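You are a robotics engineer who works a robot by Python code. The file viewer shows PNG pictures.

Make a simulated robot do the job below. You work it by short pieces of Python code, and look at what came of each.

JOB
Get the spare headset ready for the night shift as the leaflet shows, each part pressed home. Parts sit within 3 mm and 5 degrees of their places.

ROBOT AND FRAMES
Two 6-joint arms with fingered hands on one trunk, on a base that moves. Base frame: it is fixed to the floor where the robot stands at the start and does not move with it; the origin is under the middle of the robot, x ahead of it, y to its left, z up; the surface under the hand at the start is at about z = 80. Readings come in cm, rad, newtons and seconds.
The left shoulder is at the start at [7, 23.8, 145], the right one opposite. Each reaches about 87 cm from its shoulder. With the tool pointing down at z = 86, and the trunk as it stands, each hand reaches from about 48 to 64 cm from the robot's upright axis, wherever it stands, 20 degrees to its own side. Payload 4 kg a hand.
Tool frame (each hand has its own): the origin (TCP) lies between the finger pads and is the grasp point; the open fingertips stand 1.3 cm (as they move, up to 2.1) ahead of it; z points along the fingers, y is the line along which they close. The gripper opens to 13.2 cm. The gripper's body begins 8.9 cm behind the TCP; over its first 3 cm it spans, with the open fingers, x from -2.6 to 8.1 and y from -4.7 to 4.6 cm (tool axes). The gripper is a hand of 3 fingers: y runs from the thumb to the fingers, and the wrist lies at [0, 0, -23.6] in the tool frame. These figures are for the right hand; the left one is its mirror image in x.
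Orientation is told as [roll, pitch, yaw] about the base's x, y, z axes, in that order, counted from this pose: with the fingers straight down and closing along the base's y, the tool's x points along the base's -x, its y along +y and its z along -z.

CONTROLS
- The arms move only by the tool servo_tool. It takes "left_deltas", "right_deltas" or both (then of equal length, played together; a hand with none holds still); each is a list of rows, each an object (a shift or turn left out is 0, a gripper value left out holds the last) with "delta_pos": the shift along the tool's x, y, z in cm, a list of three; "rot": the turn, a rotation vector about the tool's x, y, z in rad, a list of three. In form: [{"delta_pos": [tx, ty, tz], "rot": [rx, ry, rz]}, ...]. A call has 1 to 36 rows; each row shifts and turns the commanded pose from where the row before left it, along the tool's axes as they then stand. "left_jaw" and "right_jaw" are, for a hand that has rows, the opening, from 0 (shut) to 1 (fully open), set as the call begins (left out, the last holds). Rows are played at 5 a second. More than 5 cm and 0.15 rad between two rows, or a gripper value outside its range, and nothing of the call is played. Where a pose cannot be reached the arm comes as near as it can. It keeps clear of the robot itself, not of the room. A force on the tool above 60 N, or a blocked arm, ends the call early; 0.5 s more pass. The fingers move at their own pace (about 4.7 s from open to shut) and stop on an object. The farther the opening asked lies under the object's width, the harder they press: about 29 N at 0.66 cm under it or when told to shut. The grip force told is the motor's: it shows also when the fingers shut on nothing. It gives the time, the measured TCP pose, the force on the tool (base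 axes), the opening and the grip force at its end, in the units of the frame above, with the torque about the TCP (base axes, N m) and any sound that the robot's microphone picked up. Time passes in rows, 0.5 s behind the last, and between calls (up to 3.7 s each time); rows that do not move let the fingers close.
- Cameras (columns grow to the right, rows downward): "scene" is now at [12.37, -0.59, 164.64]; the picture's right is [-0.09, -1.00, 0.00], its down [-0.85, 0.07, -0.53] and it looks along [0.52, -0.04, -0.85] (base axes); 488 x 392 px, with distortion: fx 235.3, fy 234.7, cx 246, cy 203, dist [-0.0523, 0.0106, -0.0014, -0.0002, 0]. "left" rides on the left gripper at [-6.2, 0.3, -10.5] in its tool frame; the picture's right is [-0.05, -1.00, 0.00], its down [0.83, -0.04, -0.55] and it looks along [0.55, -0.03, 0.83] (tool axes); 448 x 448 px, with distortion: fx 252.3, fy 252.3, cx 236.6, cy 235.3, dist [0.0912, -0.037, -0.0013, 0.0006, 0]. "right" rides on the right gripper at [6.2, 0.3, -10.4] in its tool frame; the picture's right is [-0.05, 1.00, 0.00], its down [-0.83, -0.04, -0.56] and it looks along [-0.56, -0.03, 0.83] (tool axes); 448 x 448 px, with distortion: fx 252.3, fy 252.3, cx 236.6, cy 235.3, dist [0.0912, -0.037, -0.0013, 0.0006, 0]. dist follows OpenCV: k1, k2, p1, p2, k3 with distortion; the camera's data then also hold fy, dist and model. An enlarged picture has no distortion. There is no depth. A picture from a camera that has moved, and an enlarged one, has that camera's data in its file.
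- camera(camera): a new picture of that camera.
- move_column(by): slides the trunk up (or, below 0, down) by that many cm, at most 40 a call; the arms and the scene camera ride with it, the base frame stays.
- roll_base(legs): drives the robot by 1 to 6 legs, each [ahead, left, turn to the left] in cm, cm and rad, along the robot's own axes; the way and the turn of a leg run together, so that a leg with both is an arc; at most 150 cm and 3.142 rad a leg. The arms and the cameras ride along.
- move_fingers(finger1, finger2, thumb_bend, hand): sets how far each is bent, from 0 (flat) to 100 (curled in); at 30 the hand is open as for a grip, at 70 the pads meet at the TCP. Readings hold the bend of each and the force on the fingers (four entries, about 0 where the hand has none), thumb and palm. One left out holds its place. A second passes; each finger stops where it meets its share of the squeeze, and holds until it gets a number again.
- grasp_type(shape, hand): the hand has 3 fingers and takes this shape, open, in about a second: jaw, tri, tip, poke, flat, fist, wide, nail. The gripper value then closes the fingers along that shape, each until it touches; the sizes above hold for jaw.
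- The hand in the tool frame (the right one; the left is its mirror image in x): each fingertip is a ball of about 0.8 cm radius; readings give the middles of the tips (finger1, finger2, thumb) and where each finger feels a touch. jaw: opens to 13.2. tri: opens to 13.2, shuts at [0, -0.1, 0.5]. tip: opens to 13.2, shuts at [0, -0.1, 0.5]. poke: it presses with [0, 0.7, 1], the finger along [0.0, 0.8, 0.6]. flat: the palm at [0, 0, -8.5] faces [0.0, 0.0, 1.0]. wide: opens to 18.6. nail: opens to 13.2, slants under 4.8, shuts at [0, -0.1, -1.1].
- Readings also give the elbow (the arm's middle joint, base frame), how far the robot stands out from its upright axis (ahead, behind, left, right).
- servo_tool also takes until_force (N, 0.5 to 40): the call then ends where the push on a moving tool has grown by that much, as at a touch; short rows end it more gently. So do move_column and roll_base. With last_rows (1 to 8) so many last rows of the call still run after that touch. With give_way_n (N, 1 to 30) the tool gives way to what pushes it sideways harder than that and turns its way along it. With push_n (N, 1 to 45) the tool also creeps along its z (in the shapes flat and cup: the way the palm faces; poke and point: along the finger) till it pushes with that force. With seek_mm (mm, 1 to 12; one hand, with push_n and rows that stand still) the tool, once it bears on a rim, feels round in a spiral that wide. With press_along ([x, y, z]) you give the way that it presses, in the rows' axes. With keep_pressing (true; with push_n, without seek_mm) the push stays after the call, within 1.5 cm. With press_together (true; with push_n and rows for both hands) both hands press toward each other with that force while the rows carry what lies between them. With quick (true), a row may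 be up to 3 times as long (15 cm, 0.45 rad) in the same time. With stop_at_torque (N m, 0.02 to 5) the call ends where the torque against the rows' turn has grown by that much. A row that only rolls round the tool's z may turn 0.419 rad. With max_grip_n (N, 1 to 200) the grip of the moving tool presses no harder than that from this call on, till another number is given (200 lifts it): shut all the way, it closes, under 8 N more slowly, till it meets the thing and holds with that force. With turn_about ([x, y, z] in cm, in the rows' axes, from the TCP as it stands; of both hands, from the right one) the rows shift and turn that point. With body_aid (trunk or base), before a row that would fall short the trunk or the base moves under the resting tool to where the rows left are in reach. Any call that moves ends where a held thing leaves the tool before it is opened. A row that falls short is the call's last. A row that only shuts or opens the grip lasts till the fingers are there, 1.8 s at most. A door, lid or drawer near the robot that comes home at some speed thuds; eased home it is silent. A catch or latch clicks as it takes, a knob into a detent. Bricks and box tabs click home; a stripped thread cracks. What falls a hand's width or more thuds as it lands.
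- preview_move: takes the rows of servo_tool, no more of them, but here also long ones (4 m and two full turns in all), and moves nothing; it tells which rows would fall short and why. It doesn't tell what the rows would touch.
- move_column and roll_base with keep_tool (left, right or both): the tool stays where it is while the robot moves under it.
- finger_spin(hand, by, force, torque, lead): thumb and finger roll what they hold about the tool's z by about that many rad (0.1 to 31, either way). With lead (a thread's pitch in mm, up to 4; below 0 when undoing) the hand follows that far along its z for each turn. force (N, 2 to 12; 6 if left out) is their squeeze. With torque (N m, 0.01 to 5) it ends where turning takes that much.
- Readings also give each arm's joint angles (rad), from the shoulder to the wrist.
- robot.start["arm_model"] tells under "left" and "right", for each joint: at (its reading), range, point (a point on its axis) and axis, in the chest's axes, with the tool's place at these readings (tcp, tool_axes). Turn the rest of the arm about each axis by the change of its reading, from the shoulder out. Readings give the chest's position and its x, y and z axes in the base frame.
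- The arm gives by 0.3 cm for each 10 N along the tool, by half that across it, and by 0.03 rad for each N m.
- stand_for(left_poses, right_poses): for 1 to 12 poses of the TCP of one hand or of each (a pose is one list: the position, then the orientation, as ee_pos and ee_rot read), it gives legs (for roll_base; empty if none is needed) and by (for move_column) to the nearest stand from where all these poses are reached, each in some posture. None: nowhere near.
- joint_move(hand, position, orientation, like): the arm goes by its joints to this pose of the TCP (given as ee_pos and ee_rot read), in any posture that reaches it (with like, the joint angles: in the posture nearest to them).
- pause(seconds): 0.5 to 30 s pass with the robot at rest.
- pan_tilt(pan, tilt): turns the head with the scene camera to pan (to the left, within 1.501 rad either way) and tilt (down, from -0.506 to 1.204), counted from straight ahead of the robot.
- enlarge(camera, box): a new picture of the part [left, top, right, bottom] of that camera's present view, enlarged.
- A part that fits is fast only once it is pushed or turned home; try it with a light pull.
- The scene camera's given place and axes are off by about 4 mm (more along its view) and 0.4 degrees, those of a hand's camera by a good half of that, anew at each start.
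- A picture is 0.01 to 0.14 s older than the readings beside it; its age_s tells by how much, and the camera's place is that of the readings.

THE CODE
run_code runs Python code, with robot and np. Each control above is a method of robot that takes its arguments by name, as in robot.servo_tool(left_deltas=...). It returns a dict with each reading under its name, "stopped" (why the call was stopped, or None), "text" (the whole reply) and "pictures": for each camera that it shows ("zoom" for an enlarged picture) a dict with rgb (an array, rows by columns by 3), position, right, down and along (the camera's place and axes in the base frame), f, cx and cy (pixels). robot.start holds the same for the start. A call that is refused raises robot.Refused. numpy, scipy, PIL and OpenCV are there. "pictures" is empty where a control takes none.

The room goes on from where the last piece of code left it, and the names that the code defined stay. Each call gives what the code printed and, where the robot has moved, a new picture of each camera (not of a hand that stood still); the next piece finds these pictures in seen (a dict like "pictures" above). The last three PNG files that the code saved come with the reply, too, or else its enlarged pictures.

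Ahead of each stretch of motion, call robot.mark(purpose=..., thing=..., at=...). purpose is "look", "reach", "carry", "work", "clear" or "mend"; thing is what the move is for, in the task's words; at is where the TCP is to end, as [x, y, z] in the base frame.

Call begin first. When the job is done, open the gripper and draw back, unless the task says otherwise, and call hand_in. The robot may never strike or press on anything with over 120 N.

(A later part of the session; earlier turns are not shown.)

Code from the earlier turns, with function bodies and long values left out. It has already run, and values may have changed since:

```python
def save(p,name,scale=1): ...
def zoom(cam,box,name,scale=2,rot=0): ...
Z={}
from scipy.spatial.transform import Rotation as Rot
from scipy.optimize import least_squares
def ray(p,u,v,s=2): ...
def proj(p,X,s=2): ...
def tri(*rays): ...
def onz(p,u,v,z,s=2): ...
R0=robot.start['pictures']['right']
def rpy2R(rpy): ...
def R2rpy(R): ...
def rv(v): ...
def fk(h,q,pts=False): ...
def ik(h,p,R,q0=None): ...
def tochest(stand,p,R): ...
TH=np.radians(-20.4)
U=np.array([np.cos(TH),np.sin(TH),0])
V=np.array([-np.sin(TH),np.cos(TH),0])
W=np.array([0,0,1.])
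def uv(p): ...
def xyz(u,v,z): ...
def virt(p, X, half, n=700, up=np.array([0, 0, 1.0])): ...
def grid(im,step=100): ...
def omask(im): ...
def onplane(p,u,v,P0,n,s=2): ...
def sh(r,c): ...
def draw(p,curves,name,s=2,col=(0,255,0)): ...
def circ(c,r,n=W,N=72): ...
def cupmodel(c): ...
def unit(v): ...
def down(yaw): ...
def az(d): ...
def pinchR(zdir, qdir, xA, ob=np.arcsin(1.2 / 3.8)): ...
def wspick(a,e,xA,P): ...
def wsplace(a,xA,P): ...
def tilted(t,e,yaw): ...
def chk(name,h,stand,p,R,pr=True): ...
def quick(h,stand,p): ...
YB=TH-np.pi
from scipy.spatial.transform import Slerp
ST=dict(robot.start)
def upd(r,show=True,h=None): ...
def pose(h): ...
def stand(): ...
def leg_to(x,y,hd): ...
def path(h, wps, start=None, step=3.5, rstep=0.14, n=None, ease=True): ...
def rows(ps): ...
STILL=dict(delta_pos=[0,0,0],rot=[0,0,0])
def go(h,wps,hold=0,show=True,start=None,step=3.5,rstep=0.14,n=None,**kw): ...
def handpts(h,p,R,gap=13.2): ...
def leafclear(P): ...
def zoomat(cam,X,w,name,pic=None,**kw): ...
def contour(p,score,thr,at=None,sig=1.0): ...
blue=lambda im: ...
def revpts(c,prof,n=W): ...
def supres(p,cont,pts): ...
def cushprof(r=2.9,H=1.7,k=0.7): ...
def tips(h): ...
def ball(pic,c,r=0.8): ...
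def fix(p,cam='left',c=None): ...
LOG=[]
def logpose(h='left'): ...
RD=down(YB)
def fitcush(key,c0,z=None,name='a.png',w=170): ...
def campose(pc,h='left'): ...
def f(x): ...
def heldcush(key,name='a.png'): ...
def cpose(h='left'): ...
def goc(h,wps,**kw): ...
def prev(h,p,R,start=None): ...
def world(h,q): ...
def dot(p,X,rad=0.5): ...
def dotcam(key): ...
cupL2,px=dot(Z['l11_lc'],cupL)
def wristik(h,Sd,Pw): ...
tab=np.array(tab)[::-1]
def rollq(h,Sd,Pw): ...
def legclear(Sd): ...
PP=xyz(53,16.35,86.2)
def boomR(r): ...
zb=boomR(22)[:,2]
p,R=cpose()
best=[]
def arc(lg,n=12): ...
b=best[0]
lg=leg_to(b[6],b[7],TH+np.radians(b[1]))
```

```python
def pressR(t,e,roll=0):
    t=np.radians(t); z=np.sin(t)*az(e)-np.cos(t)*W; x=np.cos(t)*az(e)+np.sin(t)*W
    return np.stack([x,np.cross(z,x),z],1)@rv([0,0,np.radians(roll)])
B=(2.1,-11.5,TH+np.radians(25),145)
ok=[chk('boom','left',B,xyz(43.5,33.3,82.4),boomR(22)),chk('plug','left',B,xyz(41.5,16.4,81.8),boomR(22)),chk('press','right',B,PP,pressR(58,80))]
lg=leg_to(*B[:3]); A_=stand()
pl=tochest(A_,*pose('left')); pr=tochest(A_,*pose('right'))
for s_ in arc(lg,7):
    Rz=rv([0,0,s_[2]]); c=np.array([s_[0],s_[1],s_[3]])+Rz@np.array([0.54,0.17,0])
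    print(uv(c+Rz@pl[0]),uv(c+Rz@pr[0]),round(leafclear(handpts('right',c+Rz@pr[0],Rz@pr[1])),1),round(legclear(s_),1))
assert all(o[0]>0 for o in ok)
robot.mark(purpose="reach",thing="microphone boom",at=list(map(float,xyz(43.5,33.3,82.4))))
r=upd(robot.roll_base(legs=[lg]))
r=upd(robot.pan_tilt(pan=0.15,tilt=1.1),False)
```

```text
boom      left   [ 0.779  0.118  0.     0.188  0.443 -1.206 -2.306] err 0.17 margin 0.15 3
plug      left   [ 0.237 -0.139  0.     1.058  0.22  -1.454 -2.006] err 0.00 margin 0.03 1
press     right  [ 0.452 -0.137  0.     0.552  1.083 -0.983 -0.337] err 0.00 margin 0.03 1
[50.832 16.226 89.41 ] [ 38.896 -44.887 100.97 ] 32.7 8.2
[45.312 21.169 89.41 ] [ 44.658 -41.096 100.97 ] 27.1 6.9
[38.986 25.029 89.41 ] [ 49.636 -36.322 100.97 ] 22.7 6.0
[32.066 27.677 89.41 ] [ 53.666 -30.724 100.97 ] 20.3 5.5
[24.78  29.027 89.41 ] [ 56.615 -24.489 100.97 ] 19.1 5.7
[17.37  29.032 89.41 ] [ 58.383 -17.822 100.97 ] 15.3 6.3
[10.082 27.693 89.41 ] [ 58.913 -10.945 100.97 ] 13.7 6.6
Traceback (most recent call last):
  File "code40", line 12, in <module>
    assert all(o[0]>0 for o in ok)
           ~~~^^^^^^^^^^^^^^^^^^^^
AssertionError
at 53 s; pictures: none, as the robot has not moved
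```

```python
def boomR(r,p=0): return rv(-U*np.radians(r))@rv(-V*np.radians(p))@down(YB)
print(uv(boomR(22,10)[:,2]))
for pit in (0,6,10):
  zb=boomR(22,pit)[:,2]; best=[]
  for z in (141,145):
   for hr in (22,25,28):
    for u in np.arange(0,14,1.):
      for v in np.arange(-15,-4,0.5):
        c=xyz(u,v,0); Sd=(c[0],c[1],TH+np.radians(hr),z)
        if legclear(Sd)<5.5: continue
        a=[rollq('left',Sd,xyz(uu,16.35,zz)-23.6*zb) for uu,zz in((41.2,81.8),(38,83))]
        if min(x[0] for x in a)<-0.16: continue
        eb=rollq('left',Sd,xyz(43.5,33.3,82.4)-23.6*zb)[1]
        if eb<0.42: continue
        ok=[(rollq('right',Sd,PP-23.6*(np.sin(np.radians(58))*az(e)-np.cos(np.radians(58))*W)),e) for e in range(60,110,3)]
        ok=[o for o in ok if o[0][1]>0.52]
        if ok: best.append((min(min(x[0] for x in a),max(ok)[0][0]),pit,z,hr,u,v,max(ok)[1],round(legclear(Sd),1),round(c[0],1),round(c[1],1),eb))
  best.sort(reverse=True)
  for b in best[:5]: print(np.array(b))
```

```text
[ 0.174 -0.369 -0.913]
[ -0.14    0.    141.     25.      5.    -11.     87.      6.2     0.9   -12.1     0.563]
[ -0.141   0.    145.     25.      8.     -9.5    84.      6.3     4.2   -11.7     0.585]
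[ -0.142   0.    141.     25.      7.    -10.5    93.      5.8     2.9   -12.3     0.769]
[ -0.143   0.    145.     25.     10.     -9.     90.      5.9     6.2   -11.9     0.771]
[ -0.143   0.    141.     25.      6.    -11.     90.      5.8     1.8   -12.4     0.662]
[ -0.132   6.    145.     25.      7.     -9.5    84.      6.7     3.2   -11.3     0.702]
[ -0.132   6.    145.     25.      9.     -9.     90.      6.3     5.3   -11.6     0.855]
[ -0.133   6.    145.     25.      5.    -10.     78.      7.1     1.2   -11.1     0.472]
[ -0.134   6.    145.     25.     10.     -8.5    93.      6.3     6.4   -11.5     0.928]
[ -0.135   6.    141.     25.      4.    -11.     84.      6.6    -0.1   -11.7     0.695]
[ -0.126  10.    145.     28.      7.    -11.5    84.      5.5     2.6   -13.2     0.577]
[ -0.128  10.    145.     25.      8.     -9.     87.      6.7     4.4   -11.2     0.88 ]
[ -0.129  10.    145.     25.      6.     -9.5    81.      7.1     2.3   -11.      0.735]
[ -0.131  10.    141.     28.      4.    -13.     84.      5.6    -0.8   -13.6     0.564]
[ -0.131  10.    145.     25.      7.     -9.5    84.      6.7     3.2   -11.3     0.801]
at 53 s; pictures: none, as the robot has not moved
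```

```python
B=(4.26,-11.5,TH+np.radians(25),145)
lg=leg_to(*B[:3]); print(min(legclear(s_) for s_ in arc(lg)))
robot.mark(purpose="reach",thing="microphone boom",at=list(map(float,xyz(43.5,33.3,82.4))))
r=upd(robot.roll_base(legs=[lg]))
r=upd(robot.pan_tilt(pan=0.15,tilt=1.1),False)
B=stand()
ok=[chk('boom','left',B,xyz(43.5,33.3,82.4),boomR(22)),chk('plug','left',B,xyz(41.2,16.3,81.8),boomR(22)),chk('press','right',B,PP,pressR(58,84))]
```

```text
5.197371692831998
time_s: 56.5
left_ee_pos: [21.18, 22.59, 89.49]
left_ee_rot: [0.003, 0.001, -2.387]
left_wrist_force: [0.3, 0.6, -0.4]
left_moment: [0.0, -0.05, 0.0]
left_finger_gap: 7.24
left_grip_force: 0.1
left_bend: [49.0, 48.0, 48.0]
left_finger forces: [0.1, 0.1, 0.1, 0.0, 0.0, 0.0]
left_fingertips: [[-1.26, 4.37, 0.54], [1.21, 4.47, 0.6], [0.0, -4.49, 0.46]]
left_joint angles: [-0.754, 0.518, 0.0, 2.161, 0.377, -1.349, -0.627]
right_ee_pos: [54.42, -29.93, 100.91]
right_ee_rot: [-0.001, 0.002, 0.096]
right_wrist_force: [0.1, 0.6, -0.4]
right_moment: [-0.01, 0.02, 0.01]
right_finger_gap: 13.17
right_grip_force: 0.1
right_bend: [30.0, 30.0, 30.0]
right_finger forces: [0.0, 0.0, 0.0, 0.0, 0.0, 0.0]
right_fingertips: [[1.15, 7.33, 0.52], [-1.22, 7.37, 0.48], [0.02, -7.48, 0.41]]
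right_joint angles: [0.237, -0.014, 0.0, 1.752, -0.014, -1.991, -1.574]
robot x, y, heading: [5.01, -11.58, 0.095]
stopped: None
boom      left   [ 0.524  0.12   0.     0.653  0.441 -1.404 -2.216] err 0.00 margin 0.29 1
plug      left   [ 0.129 -0.157  0.     1.199  0.194 -1.494 -2.019] err 0.00 margin 0.01 1
press     right  [ 0.341 -0.132  0.     0.735  1.023 -1.074 -0.291] err 0.00 margin 0.04 1
at 58 s; pictures: scene, right, left
```

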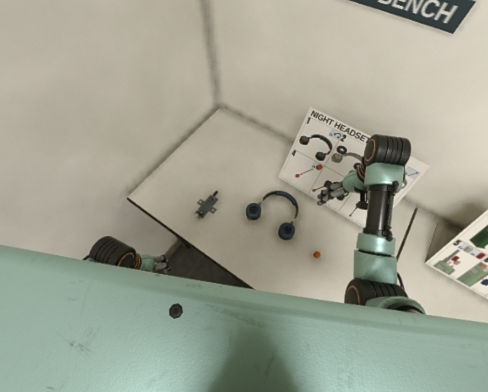

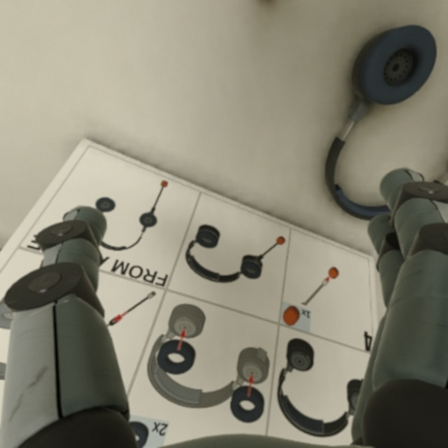

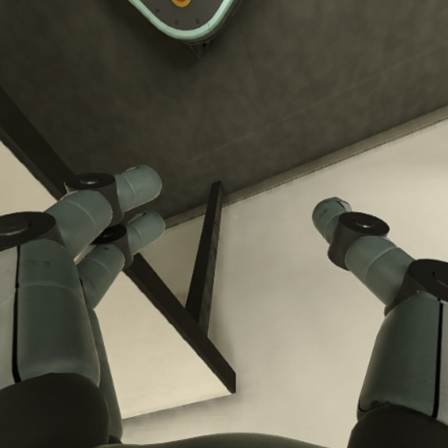

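```python
cupL,px=dot(Z['l15'],np.array([53.3,-2.35,83.25])); print(uv(cupL))
RB=boomR(23,6)
for rl in (-31,31):
    R=pressR(58,84,rl); print(rl,uv(R@np.array([-1.2,0.8,0.5])),uv(R@np.array([0,-0.9,0.4])),uv(R@np.array([6.2,0.3,-10.4])))
RP=pressR(58,84,-35); print(uv(RP@np.array([-1.2,0.8,0.5])),uv(RP@np.array([0,-0.9,0.4])))
PPr=np.array([cupL[0],cupL[1],84.6+0.75])+2.1*U-RP@np.array([-0.6,-0.05,0.45])
chk('press','right',B,PPr,RP);chk('pressup','right',B,PPr+2*W,RP)
for uu,zz in((41.3,81.8),(38,81.8),(38,83.5)): chk('plug','left',B,xyz(uu,16.5,zz),RB)
BG=xyz(43.4,33.3,82.15)-RB@np.array([0,0,0.42])
wl=[(xyz(30,33,90),rv(-U*0.25)@down(-3.1)),(BG-4.5*RB[:,2]-1*U,RB)]
wr=[(xyz(57,2,96),pressR(30,84,-35+50)),(PPr+2*W-0.5*V,RP)]
for R in (pose('right')[1],wr[0][1],RP): print(R2rpy(R),R[:,0])
wr[0]=(wr[0][0],Slerp([0,1],Rot.from_matrix([pose('right')[1],RP]))(0.5).as_matrix())
n=max(len(path('left',wl)),len(path('right',wr)))-1
pl=path('left',wl,n=n); pr=path('right',wr,n=n); print(n,min(leafclear(handpts('right',*q)) for q in pr))
print(np.array([handpts('right',*q,gap=max(0,13.2-0.56*i))[:,2].min() for i,q in enumerate(pr)]))
print(robot.preview_move(left_deltas=rows(pl),right_deltas=rows(pr))['text'])
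```

```text
[50.469 16.355 83.25 ]
-31 [ 1.239  0.418 -0.788] [-0.77  -0.101 -0.605] [-1.371 -6.466 10.149]
31 [ 0.15  -0.312 -1.487] [-0.893  0.375  0.181] [ 4.855 -5.036  9.887]
[ 1.265  0.476 -0.709] [-0.73 -0.12 -0.65]
press     right  [ 0.313 -0.137  0.     0.77   1.014 -1.077 -0.895] err 0.00 margin 0.03 1
pressup   right  [ 0.261 -0.145  0.     0.916  0.963 -1.13  -0.806] err 0.00 margin 0.03 1
plug      left   [ 0.063 -0.13   0.     1.275  0.281 -1.422 -2.04 ] err 0.00 margin 0.04 1
plug      left   [-0.035 -0.106  0.     1.39   0.303 -1.444 -2.052] err 0.00 margin 0.06 1
plug      left   [-0.051 -0.112  0.     1.462  0.295 -1.498 -2.036] err 0.00 margin 0.06 1
[-0.001  0.002  0.096] [-0.995 -0.096  0.002]
[-0.148  0.504 -1.976] [0.345 0.805 0.483]
[ 0.743  0.768 -0.753] [-0.525  0.492  0.695]
12 11.50688064355606
[99.727 99.043 97.784 96.189 94.595 93.023 91.488 89.958 88.396 86.811 85.209 83.946 83.291]
every row is in reach
left fingertips at the last pose, as now bent (base frame): [[49.0, 14.7, 87.7], [51.2, 13.9, 87.9], [53.0, 22.1, 84.5]]
right fingertips at the last pose, as now bent (base frame): [[60.0, -1.0, 92.2], [61.3, -2.2, 90.6], [48.0, -4.9, 84.2]]
at 58 s; pictures: scene
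```

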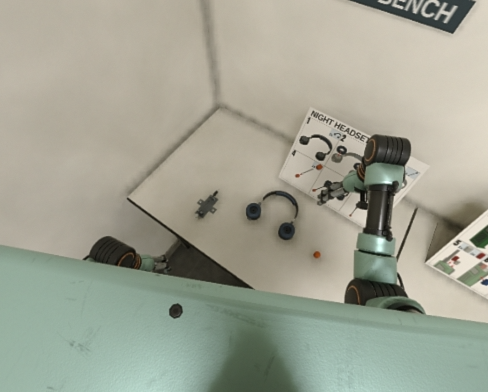

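```python
pl=path('left',wl,n=21); pr=path('right',wr,n=21)
r=upd(robot.servo_tool(left_deltas=rows(pl),right_deltas=rows(pr),left_jaw=0.13,right_jaw=0.0))
logpose('left');logpose('right')
for pc,p,e in ((R0,[47.64,-23.34,100.92],[-0.002,0.001,0.0]),(seen['right'],[54.42,-29.93,100.91],[-0.001,0.002,0.096])):
    R=rpy2R(e); LOG.append(('right',R.T@(pc['position']-np.array(p)),R.T@np.stack([pc['right'],pc['down'],pc['along']],1)))
def mpose(h='left'):
    a=pose(h); b=cpose(h); return (a[0]+b[0])/2,Rot.from_matrix([a[1],b[1]]).mean().as_matrix()
print(uv(mpose('left')[0]-wl[-1][0]),uv(mpose('right')[0]-wr[-1][0]))
Z['l16']=zoomat('left',xyz(44,33.3,82.1),260,'a.png')
Z['r16']=zoomat('right',cupL+W,200,'b.png')
Z['s16']=zoomat('scene',xyz(47,24,83),90,'c.png')
```

```text
time_s: 62.6
left_ee_pos: [51.38, 18.38, 86.5]
left_ee_rot: [0.406, 0.094, 2.827]
left_wrist_force: [0.2, -0.3, -0.4]
left_moment: [0.0, -0.01, -0.01]
left_finger_gap: 1.67
left_grip_force: 0.0
left_bend: [65.0, 65.0, 65.0]
left_finger forces: [0.0, 0.1, 0.1, 0.0, 0.0, 0.0]
left_fingertips: [[-1.24, 1.71, 0.47], [1.15, 1.6, 0.5], [0.1, -1.83, 0.42]]
left_joint angles: [0.351, 0.211, 0.0, 1.04, 0.597, -1.532, -2.152]
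right_ee_pos: [54.63, -3.52, 88.08]
right_ee_rot: [0.746, 0.772, -0.751]
right_wrist_force: [0.9, -0.7, -0.3]
right_moment: [-0.01, 0.0, 0.02]
right_finger_gap: 1.07
right_grip_force: 0.1
right_bend: [68.0, 68.0, 65.0]
right_finger forces: [0.0, 0.0, 0.0, 0.0, 0.0, 0.0]
right_fingertips: [[1.24, 1.02, 0.52], [-1.19, 1.11, 0.48], [0.02, -1.72, 0.4]]
right_joint angles: [0.262, -0.133, 0.0, 0.922, 0.979, -1.136, -0.81]
left joints allow a turn about the tool's z of: [0.698, -5.061]
right joints allow a turn about the tool's z of: [3.665, -2.094]
robot x, y, heading: [5.01, -11.58, 0.095]
stopped: None
[-0.054 -0.115 -0.099] [0.172 0.027 0.03 ]
at 63 s; pictures: scene, right, left, a.png, b.png, c.png
```

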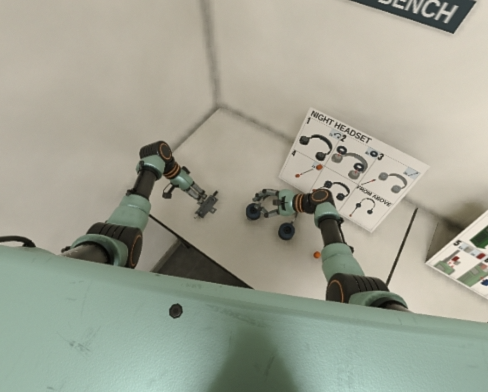

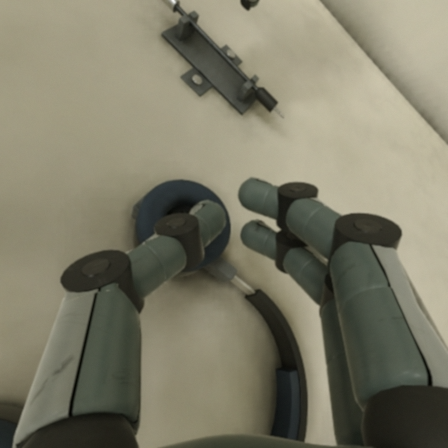

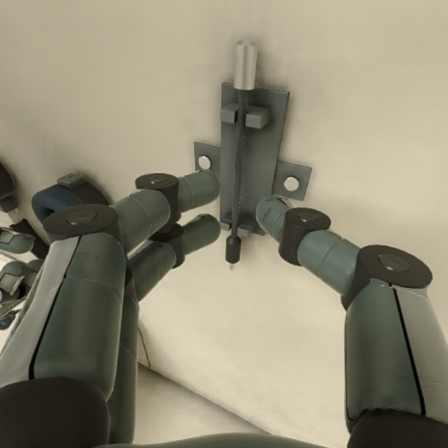

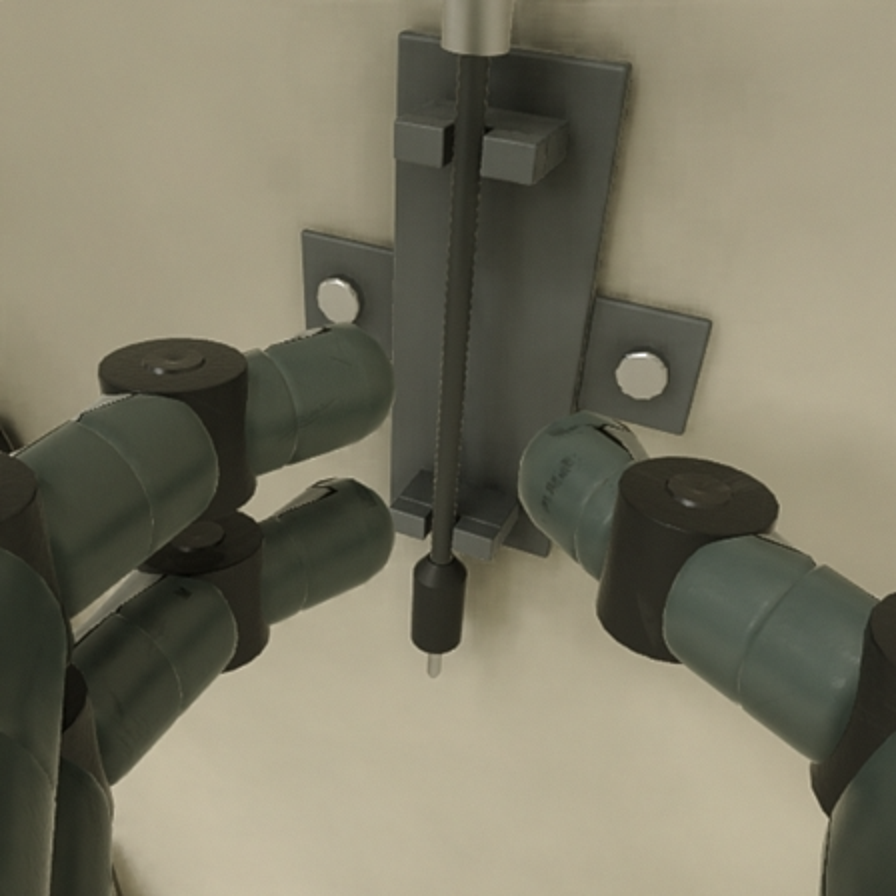

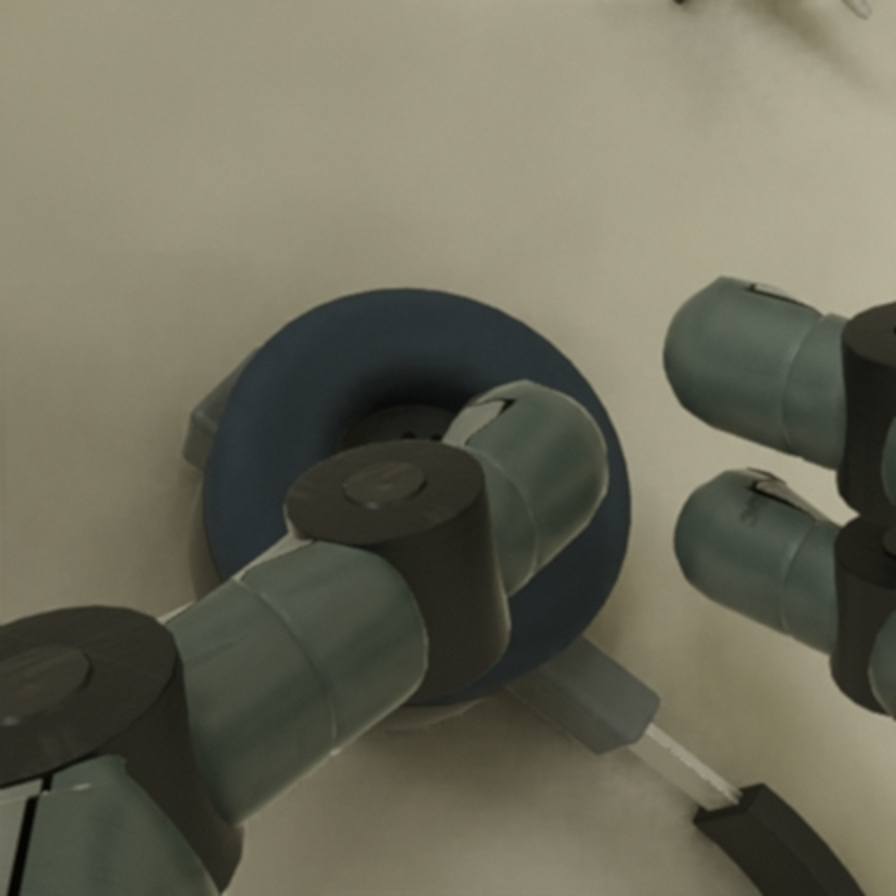

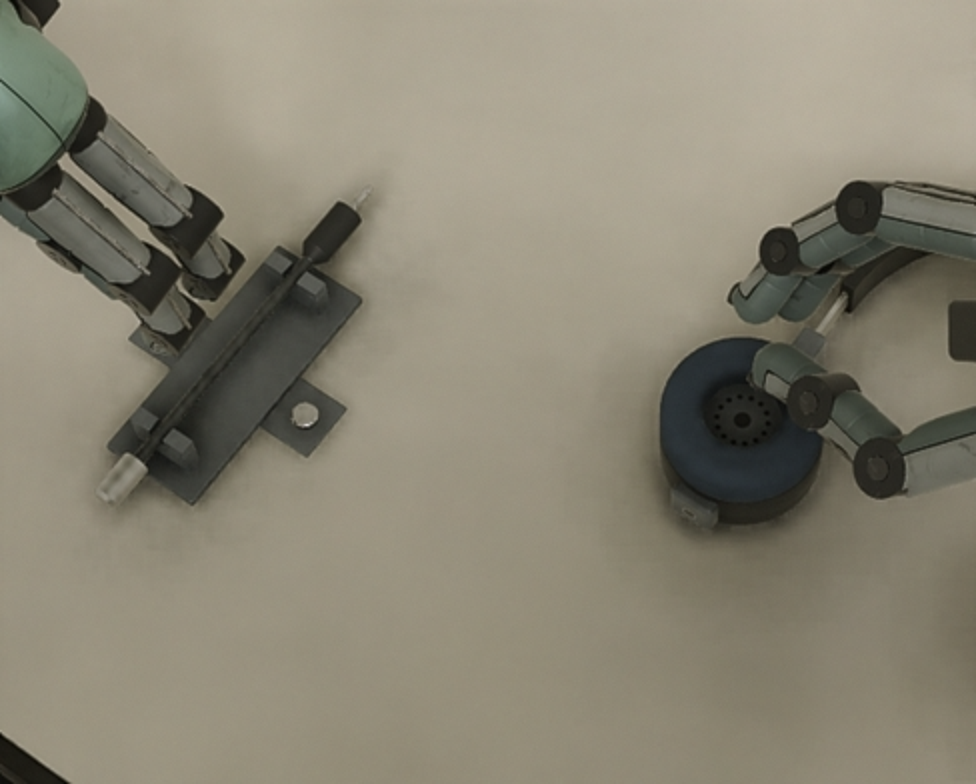

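```python
a=fix(Z['l_boom']); b=fix(Z['l16'])
for n,pa,pb in [('scr1',(240,430),(641,375)),('scr2',(551,567),(337,300)),('c1',(219,342),(682,433)),('c2',(162,461),(711,321)),('c4',(559,632),(302,231)),('c7',(180,684),(629,64)),('c8',(360,759),(399,32)),('tip',(677,63),(433,671)),('face',(632,143),(436,635)),('micbase',(274,770),(475,48)),('postRL',(246,706),(533,184)),('postFR',(583,376),(392,507))]:
    X,e=tri(ray(a,*pa),ray(b,*pb)); print(n,uv(X),e)
BPROF=[(0.02,1.4),(0.175,1.25),(0.175,0),(0.6,0),(0.6,-1.9),(0.3,-2.5),(0.25,-2.5),(0.25,-12.2),(0.5,-12.2),(0.5,-13.8)]
def boomcurves(pic,F,d):
    d=unit(d); s=unit(np.cross(d,F-pic['position']))
    return [np.array([F+d*h+sg*s*r for r,h in BPROF]) for sg in(1,-1)]+[circ(F+d*h,r,d) for r,h in ((0.6,0),(0.5,-12.2))]
F=xyz(49.8,33.25,82.2)
Z['r16b']=zoomat('right',xyz(44,33.3,82.1),140,'b.png')
draw(b,boomcurves(b,F,U),'a.png'); draw(a,boomcurves(a,F,U),'c.png');
```

```text
scr1 [42.685 36.462 80.808] [0.016, 0.016]
scr2 [42.671 30.039 80.834] [0.012, 0.012]
c1 [43.852 37.432 80.464] [0.016, 0.016]
c2 [41.515 37.419 80.469] [0.022, 0.022]
c4 [41.525 29.09  80.535] [0.019, 0.019]
c7 [37.697 35.203 80.566] [0.024, 0.024]
c8 [37.706 31.286 80.703] [0.007, 0.007]
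tip [50.979 33.238 82.219] [0.02, 0.02]
face [49.702 33.251 82.244] [0.031, 0.031]
micbase [37.482 33.246 82.21 ] [0.022, 0.022]
postRL [38.896 34.683 83.267] [0.041, 0.041]
postFR [46.248 32.063 82.389] [0.073, 0.073]
at 63 s; pictures: b.png, a.png, c.png
```

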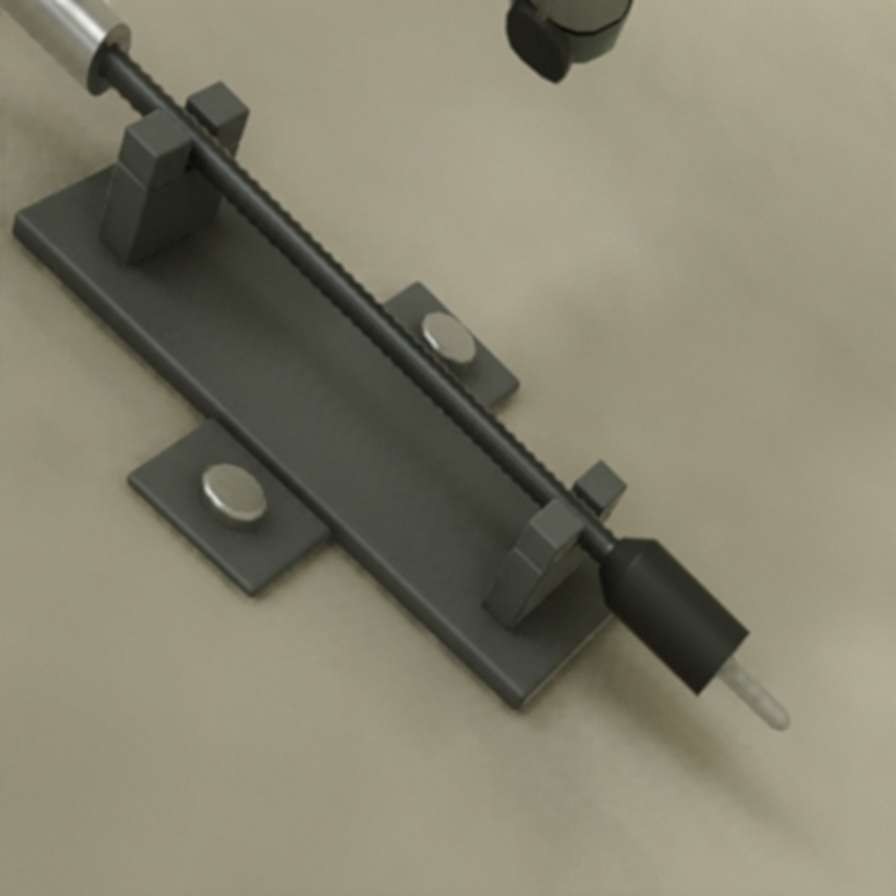

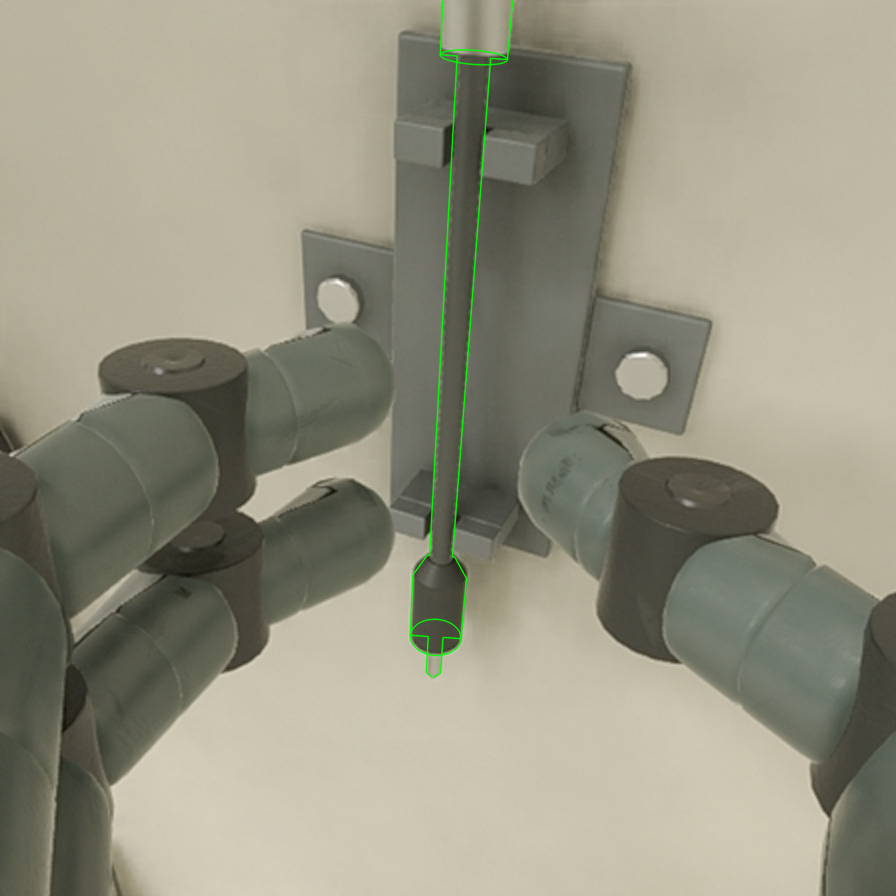

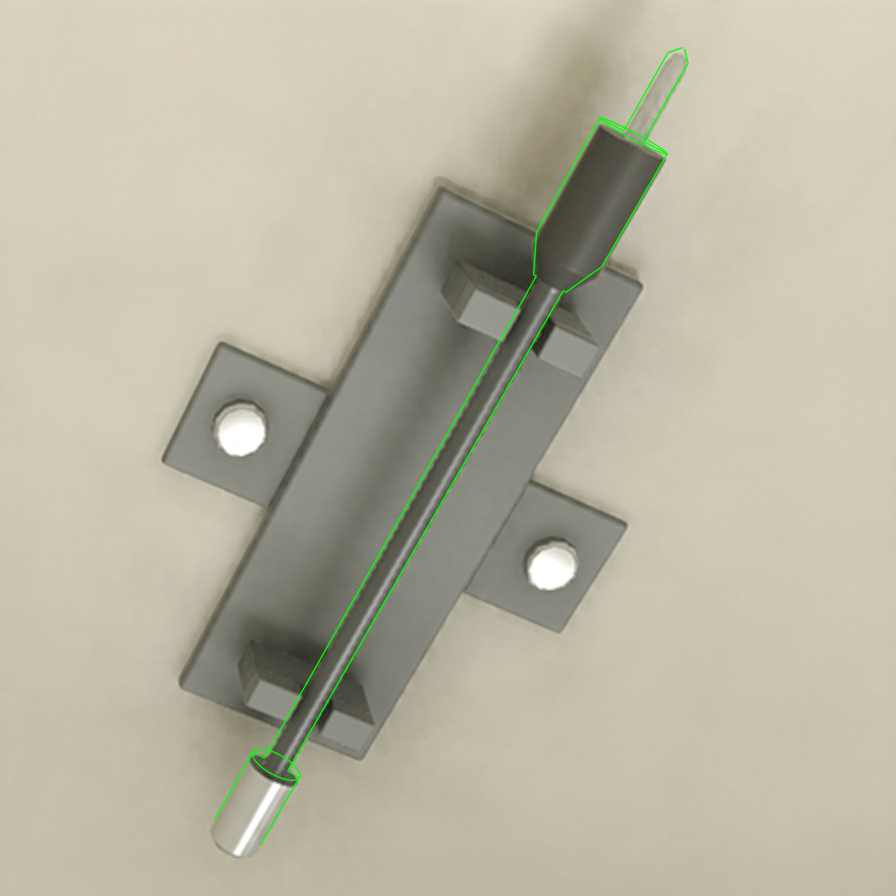

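```python
F0=xyz(49.72,33.25,82.22)
BG=xyz(43.4,33.25,82.22)-RB@np.array([0,-0.08,0.38])
def gom(h,wps,**kw):
    r=go(h,wps,start=mpose(h),**kw); logpose(h); p,R=mpose(h)
    print('mean: at',uv(p),'err',uv(p-wps[-1][0]),'rot err',Rot.from_matrix(R@wps[-1][1].T).as_rotvec()); return r
r=gom('left',[(BG-1.5*RB[:,2],RB),(BG,RB)],step=1.0,left_jaw=0.1)
Z['l17']=zoomat('left',xyz(44,33.3,82.1),260,'a.png'); b=fix(Z['l17']); T_=tips('left')
draw(b,boomcurves(b,F0,U),'a.png')
Z['r17']=zoomat('right',xyz(43.4,33.3,82.3),80,'b.png')
Z['s17']=zoomat('scene',xyz(44,33,82.5),50,'c.png')
```

```text
time_s: 64.2
left_ee_pos: [52.4, 16.32, 82.82]
left_ee_rot: [0.402, 0.098, 2.826]
left_wrist_force: [-0.5, 0.2, -0.5]
left_moment: [-0.02, -0.01, 0.01]
left_finger_gap: 1.31
left_grip_force: 0.1
left_bend: [66.0, 66.0, 66.0]
left_finger forces: [0.0, 0.0, 0.0, 0.1, 0.0, 0.1]
left_fingertips: [[-1.27, 1.52, 0.5], [1.2, 1.42, 0.49], [-0.05, -1.57, 0.42]]
left_joint angles: [0.421, 0.154, 0.0, 0.826, 0.55, -1.391, -2.213]
left joints allow a turn about the tool's z of: [0.698, -5.236]
robot x, y, heading: [5.01, -11.58, 0.095]
stopped: None
aim [43.36  33.324 82.599] err uvz [0.065 0.238 0.221] rot err [ 0.001 -0.002 -0.   ]
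mean: at [43.43  33.587 82.889] err [0.069 0.263 0.29 ] rot err [-0.001 -0.003 -0.   ]
at 64 s; pictures: scene, right, left, a.png, b.png, c.png
```

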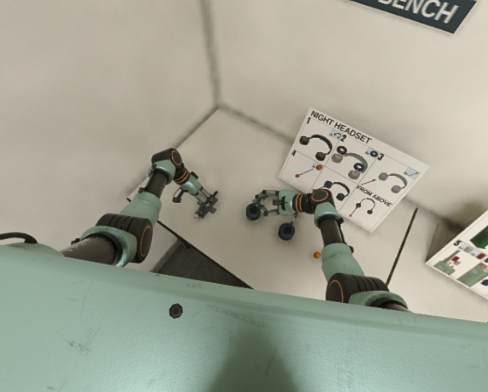

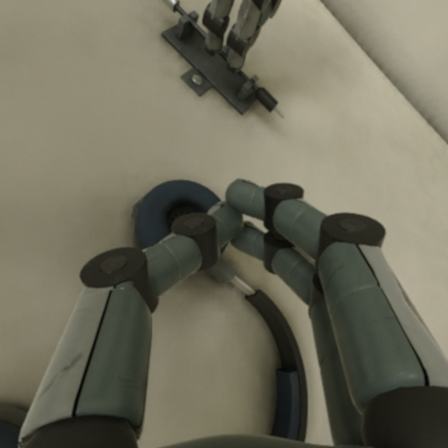

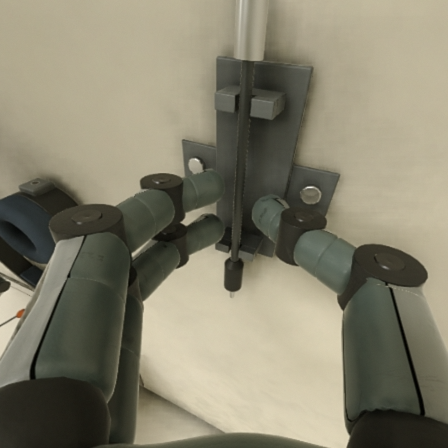

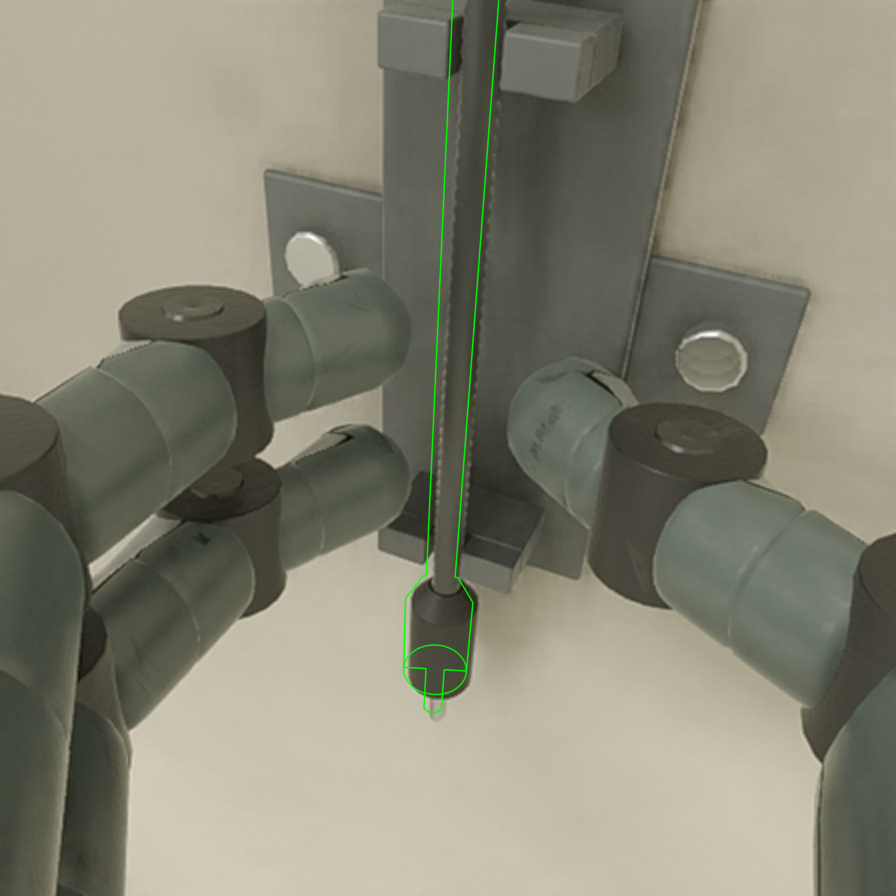

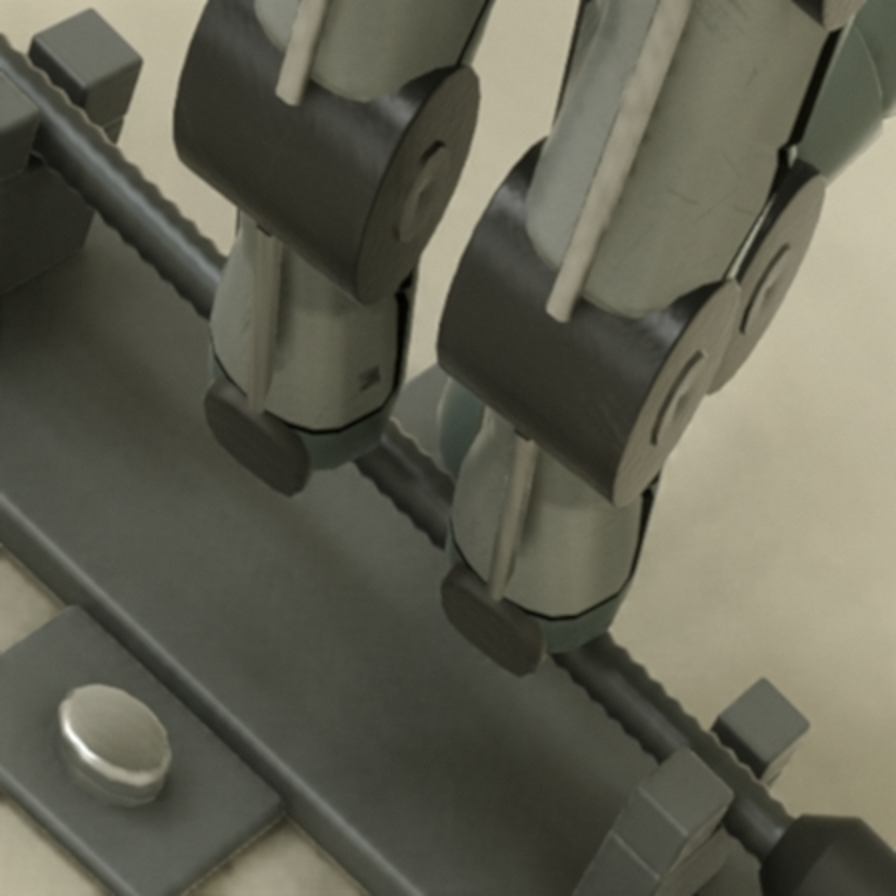

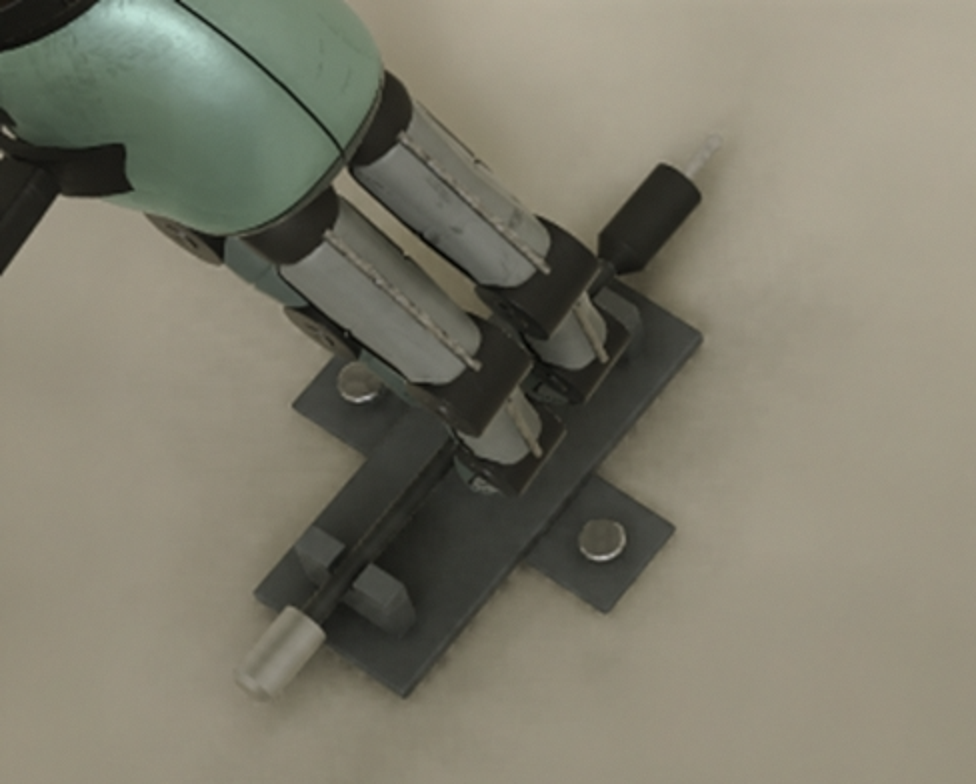

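```python
def pnp(pic,X,px):
    def g(t):
        q=dict(pic); q['position']=pic['position']+t; return (proj(q,np.array(X))-np.array(px)).ravel()
    s=least_squares(g,[0,0,0]); return s.x,s.fun
t,e=pnp(b,[xyz(42.685,36.462,80.808),xyz(42.671,30.039,80.834),xyz(41.515,37.419,80.469),xyz(41.525,29.09,80.535),xyz(50.979,33.238,82.219),xyz(49.702,33.251,82.244)],[(711,359),(312,257),(807,290),(264,171),(437,713),(441,672)])
print(uv(t),e); p,R=campose(Z['l17']); p=p+t; print('tcp',uv(p),'rod in tool',R.T@(xyz(43.4,33.25,82.22)-p))
# from the right camera, referred to the holder
rb=fix(Z['r16b'],'right')
t2,e=pnp(rb,[xyz(42.685,36.462,80.808),xyz(42.671,30.039,80.834),xyz(41.515,37.419,80.469),xyz(41.525,29.09,80.535),xyz(43.852,37.432,80.464),xyz(50.979,33.238,82.219),xyz(49.702,33.251,82.244),xyz(37.482,33.246,82.21)],[(449,336),(233,491),(418,283),(128,478),(519,382),(780,719),(723,663),(110,59)]); print(uv(t2),e)
q=fix(Z['r17'],'right'); q['position']=q['position']+t2
T_=p+np.array([[-1.2,1.47,0.5],[1.2,1.47,0.5],[0,-1.57,0.4]])@R.T
draw(q,[ball(q,x) for x in T_]+boomcurves(q,F0,U),'b.png')
q=dict(b); q['position']=b['position']+t; draw(q,[ball(q,x) for x in T_]+boomcurves(q,F0,U),'a.png');
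```

```text
[ 0.046 -0.135 -0.056] [-0.641  0.633 -0.531  2.128  1.506 -0.74   0.892 -0.812 -0.285 -1.297 -1.48  -0.097]
tcp [43.481 33.477 82.903] rod in tool [-0.158 -0.058  0.704]
[-0.185  0.019  0.353] [-0.577  1.28   1.093 -3.375 -2.157  0.619  1.318 -6.145 -0.984  3.959  0.119  4.371  0.129  1.021  0.525 -0.386]
at 64 s; pictures: b.png, a.png
```

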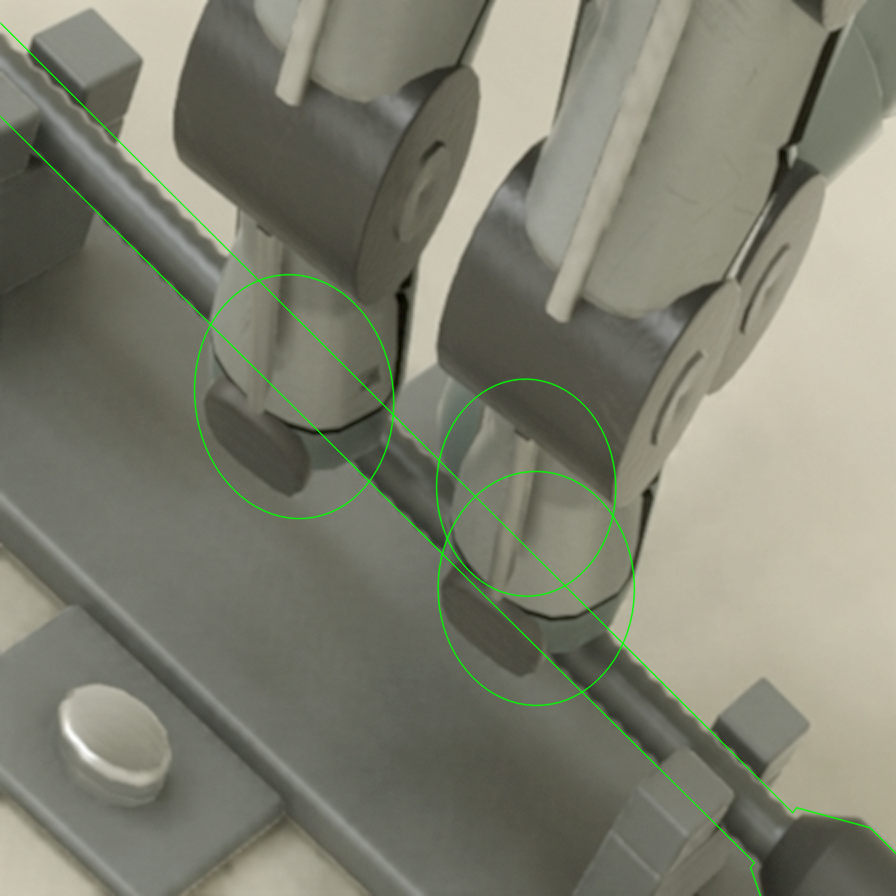

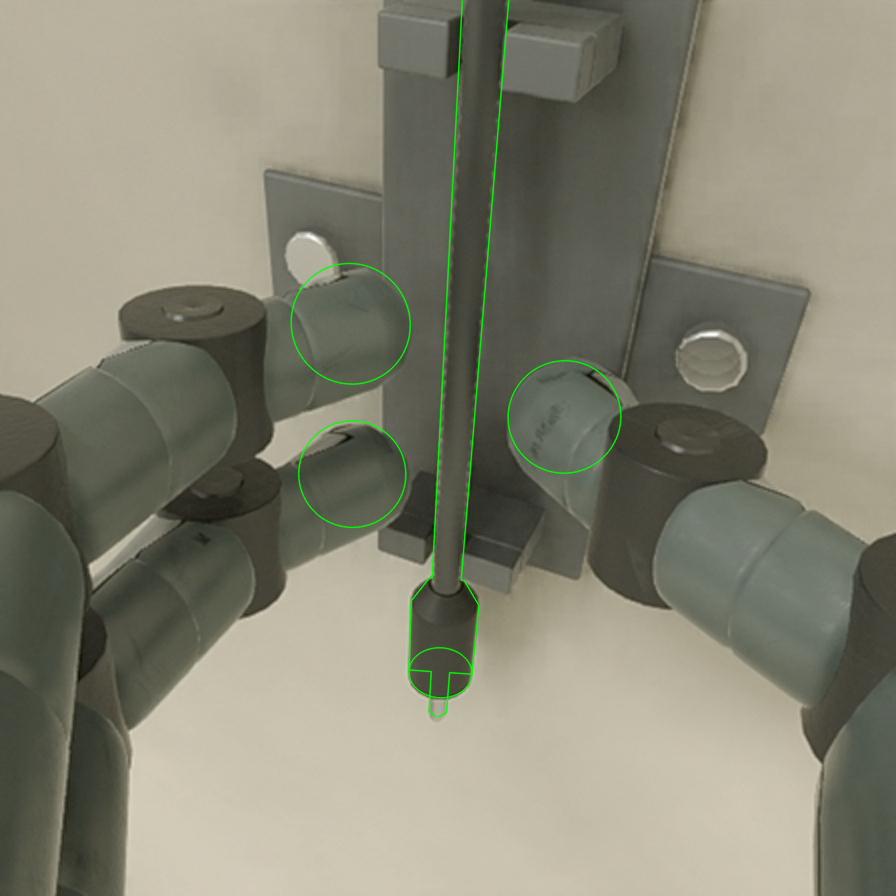

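```python
r=upd(robot.servo_tool(left_deltas=[dict(delta_pos=[0,0,0.19])]*3,until_force=3),h='left'); logpose()
Z['l18']=zoom('left',[107,88,367,348],'a.png'); b=fix(Z['l18'])
Z['r18']=zoomat('right',xyz(43.4,33.3,82.3),80,'b.png'); q=dict(Z['r18'])
print(q['position']-Z['r17']['position'])
for k in ('position','right','down','along'): q[k]=Z['r17'][k]
q['position']=q['position']+t2
pg=xyz(43.55,33.25,82.22)-R@np.array([0,-0.06,0.38])
T_=pg+np.array([[-1.2,1.47,0.5],[1.2,1.47,0.5],[0,-1.57,0.4]])@R.T
draw(q,[ball(q,x) for x in T_]+boomcurves(q,F0,U),'b.png'); print(uv(mpose()[0]))
```

```text
time_s: 65.5
left_ee_pos: [52.49, 16.13, 82.35]
left_ee_rot: [0.402, 0.098, 2.828]
left_wrist_force: [-0.7, -1.2, 0.8]
left_moment: [-0.02, -0.02, -0.03]
left_finger_gap: 1.31
left_grip_force: 0.1
left_bend: [66.0, 66.0, 66.0]
left_finger forces: [0.0, 0.1, 0.1, 0.0, 1.3, 0.0]
left_fingertips: [[-1.27, 1.52, 0.5], [1.2, 1.42, 0.49], [0.03, -1.51, 0.41]]
left_touch: [-, -, [-0.53, -1.76, 1.41]]
left_joint angles: [0.431, 0.148, 0.0, 0.796, 0.546, -1.374, -2.222]
left joints allow a turn about the tool's z of: [0.698, -5.236]
robot x, y, heading: [5.01, -11.58, 0.095]
stopped in row 3 (left hand): the force on the tool changed by as much as was asked; the commanded pose now lies on the row's line, as far along as the tool got
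stopped: stopped in row 3 (left hand): the force on the tool changed by as much as was asked; the commanded pose now lies on the row's line, as far along as the tool got
[ 0.01 -0.01  0.01]
[43.46  33.403 82.37 ]
at 66 s; pictures: scene, left, a.png, b.png
```

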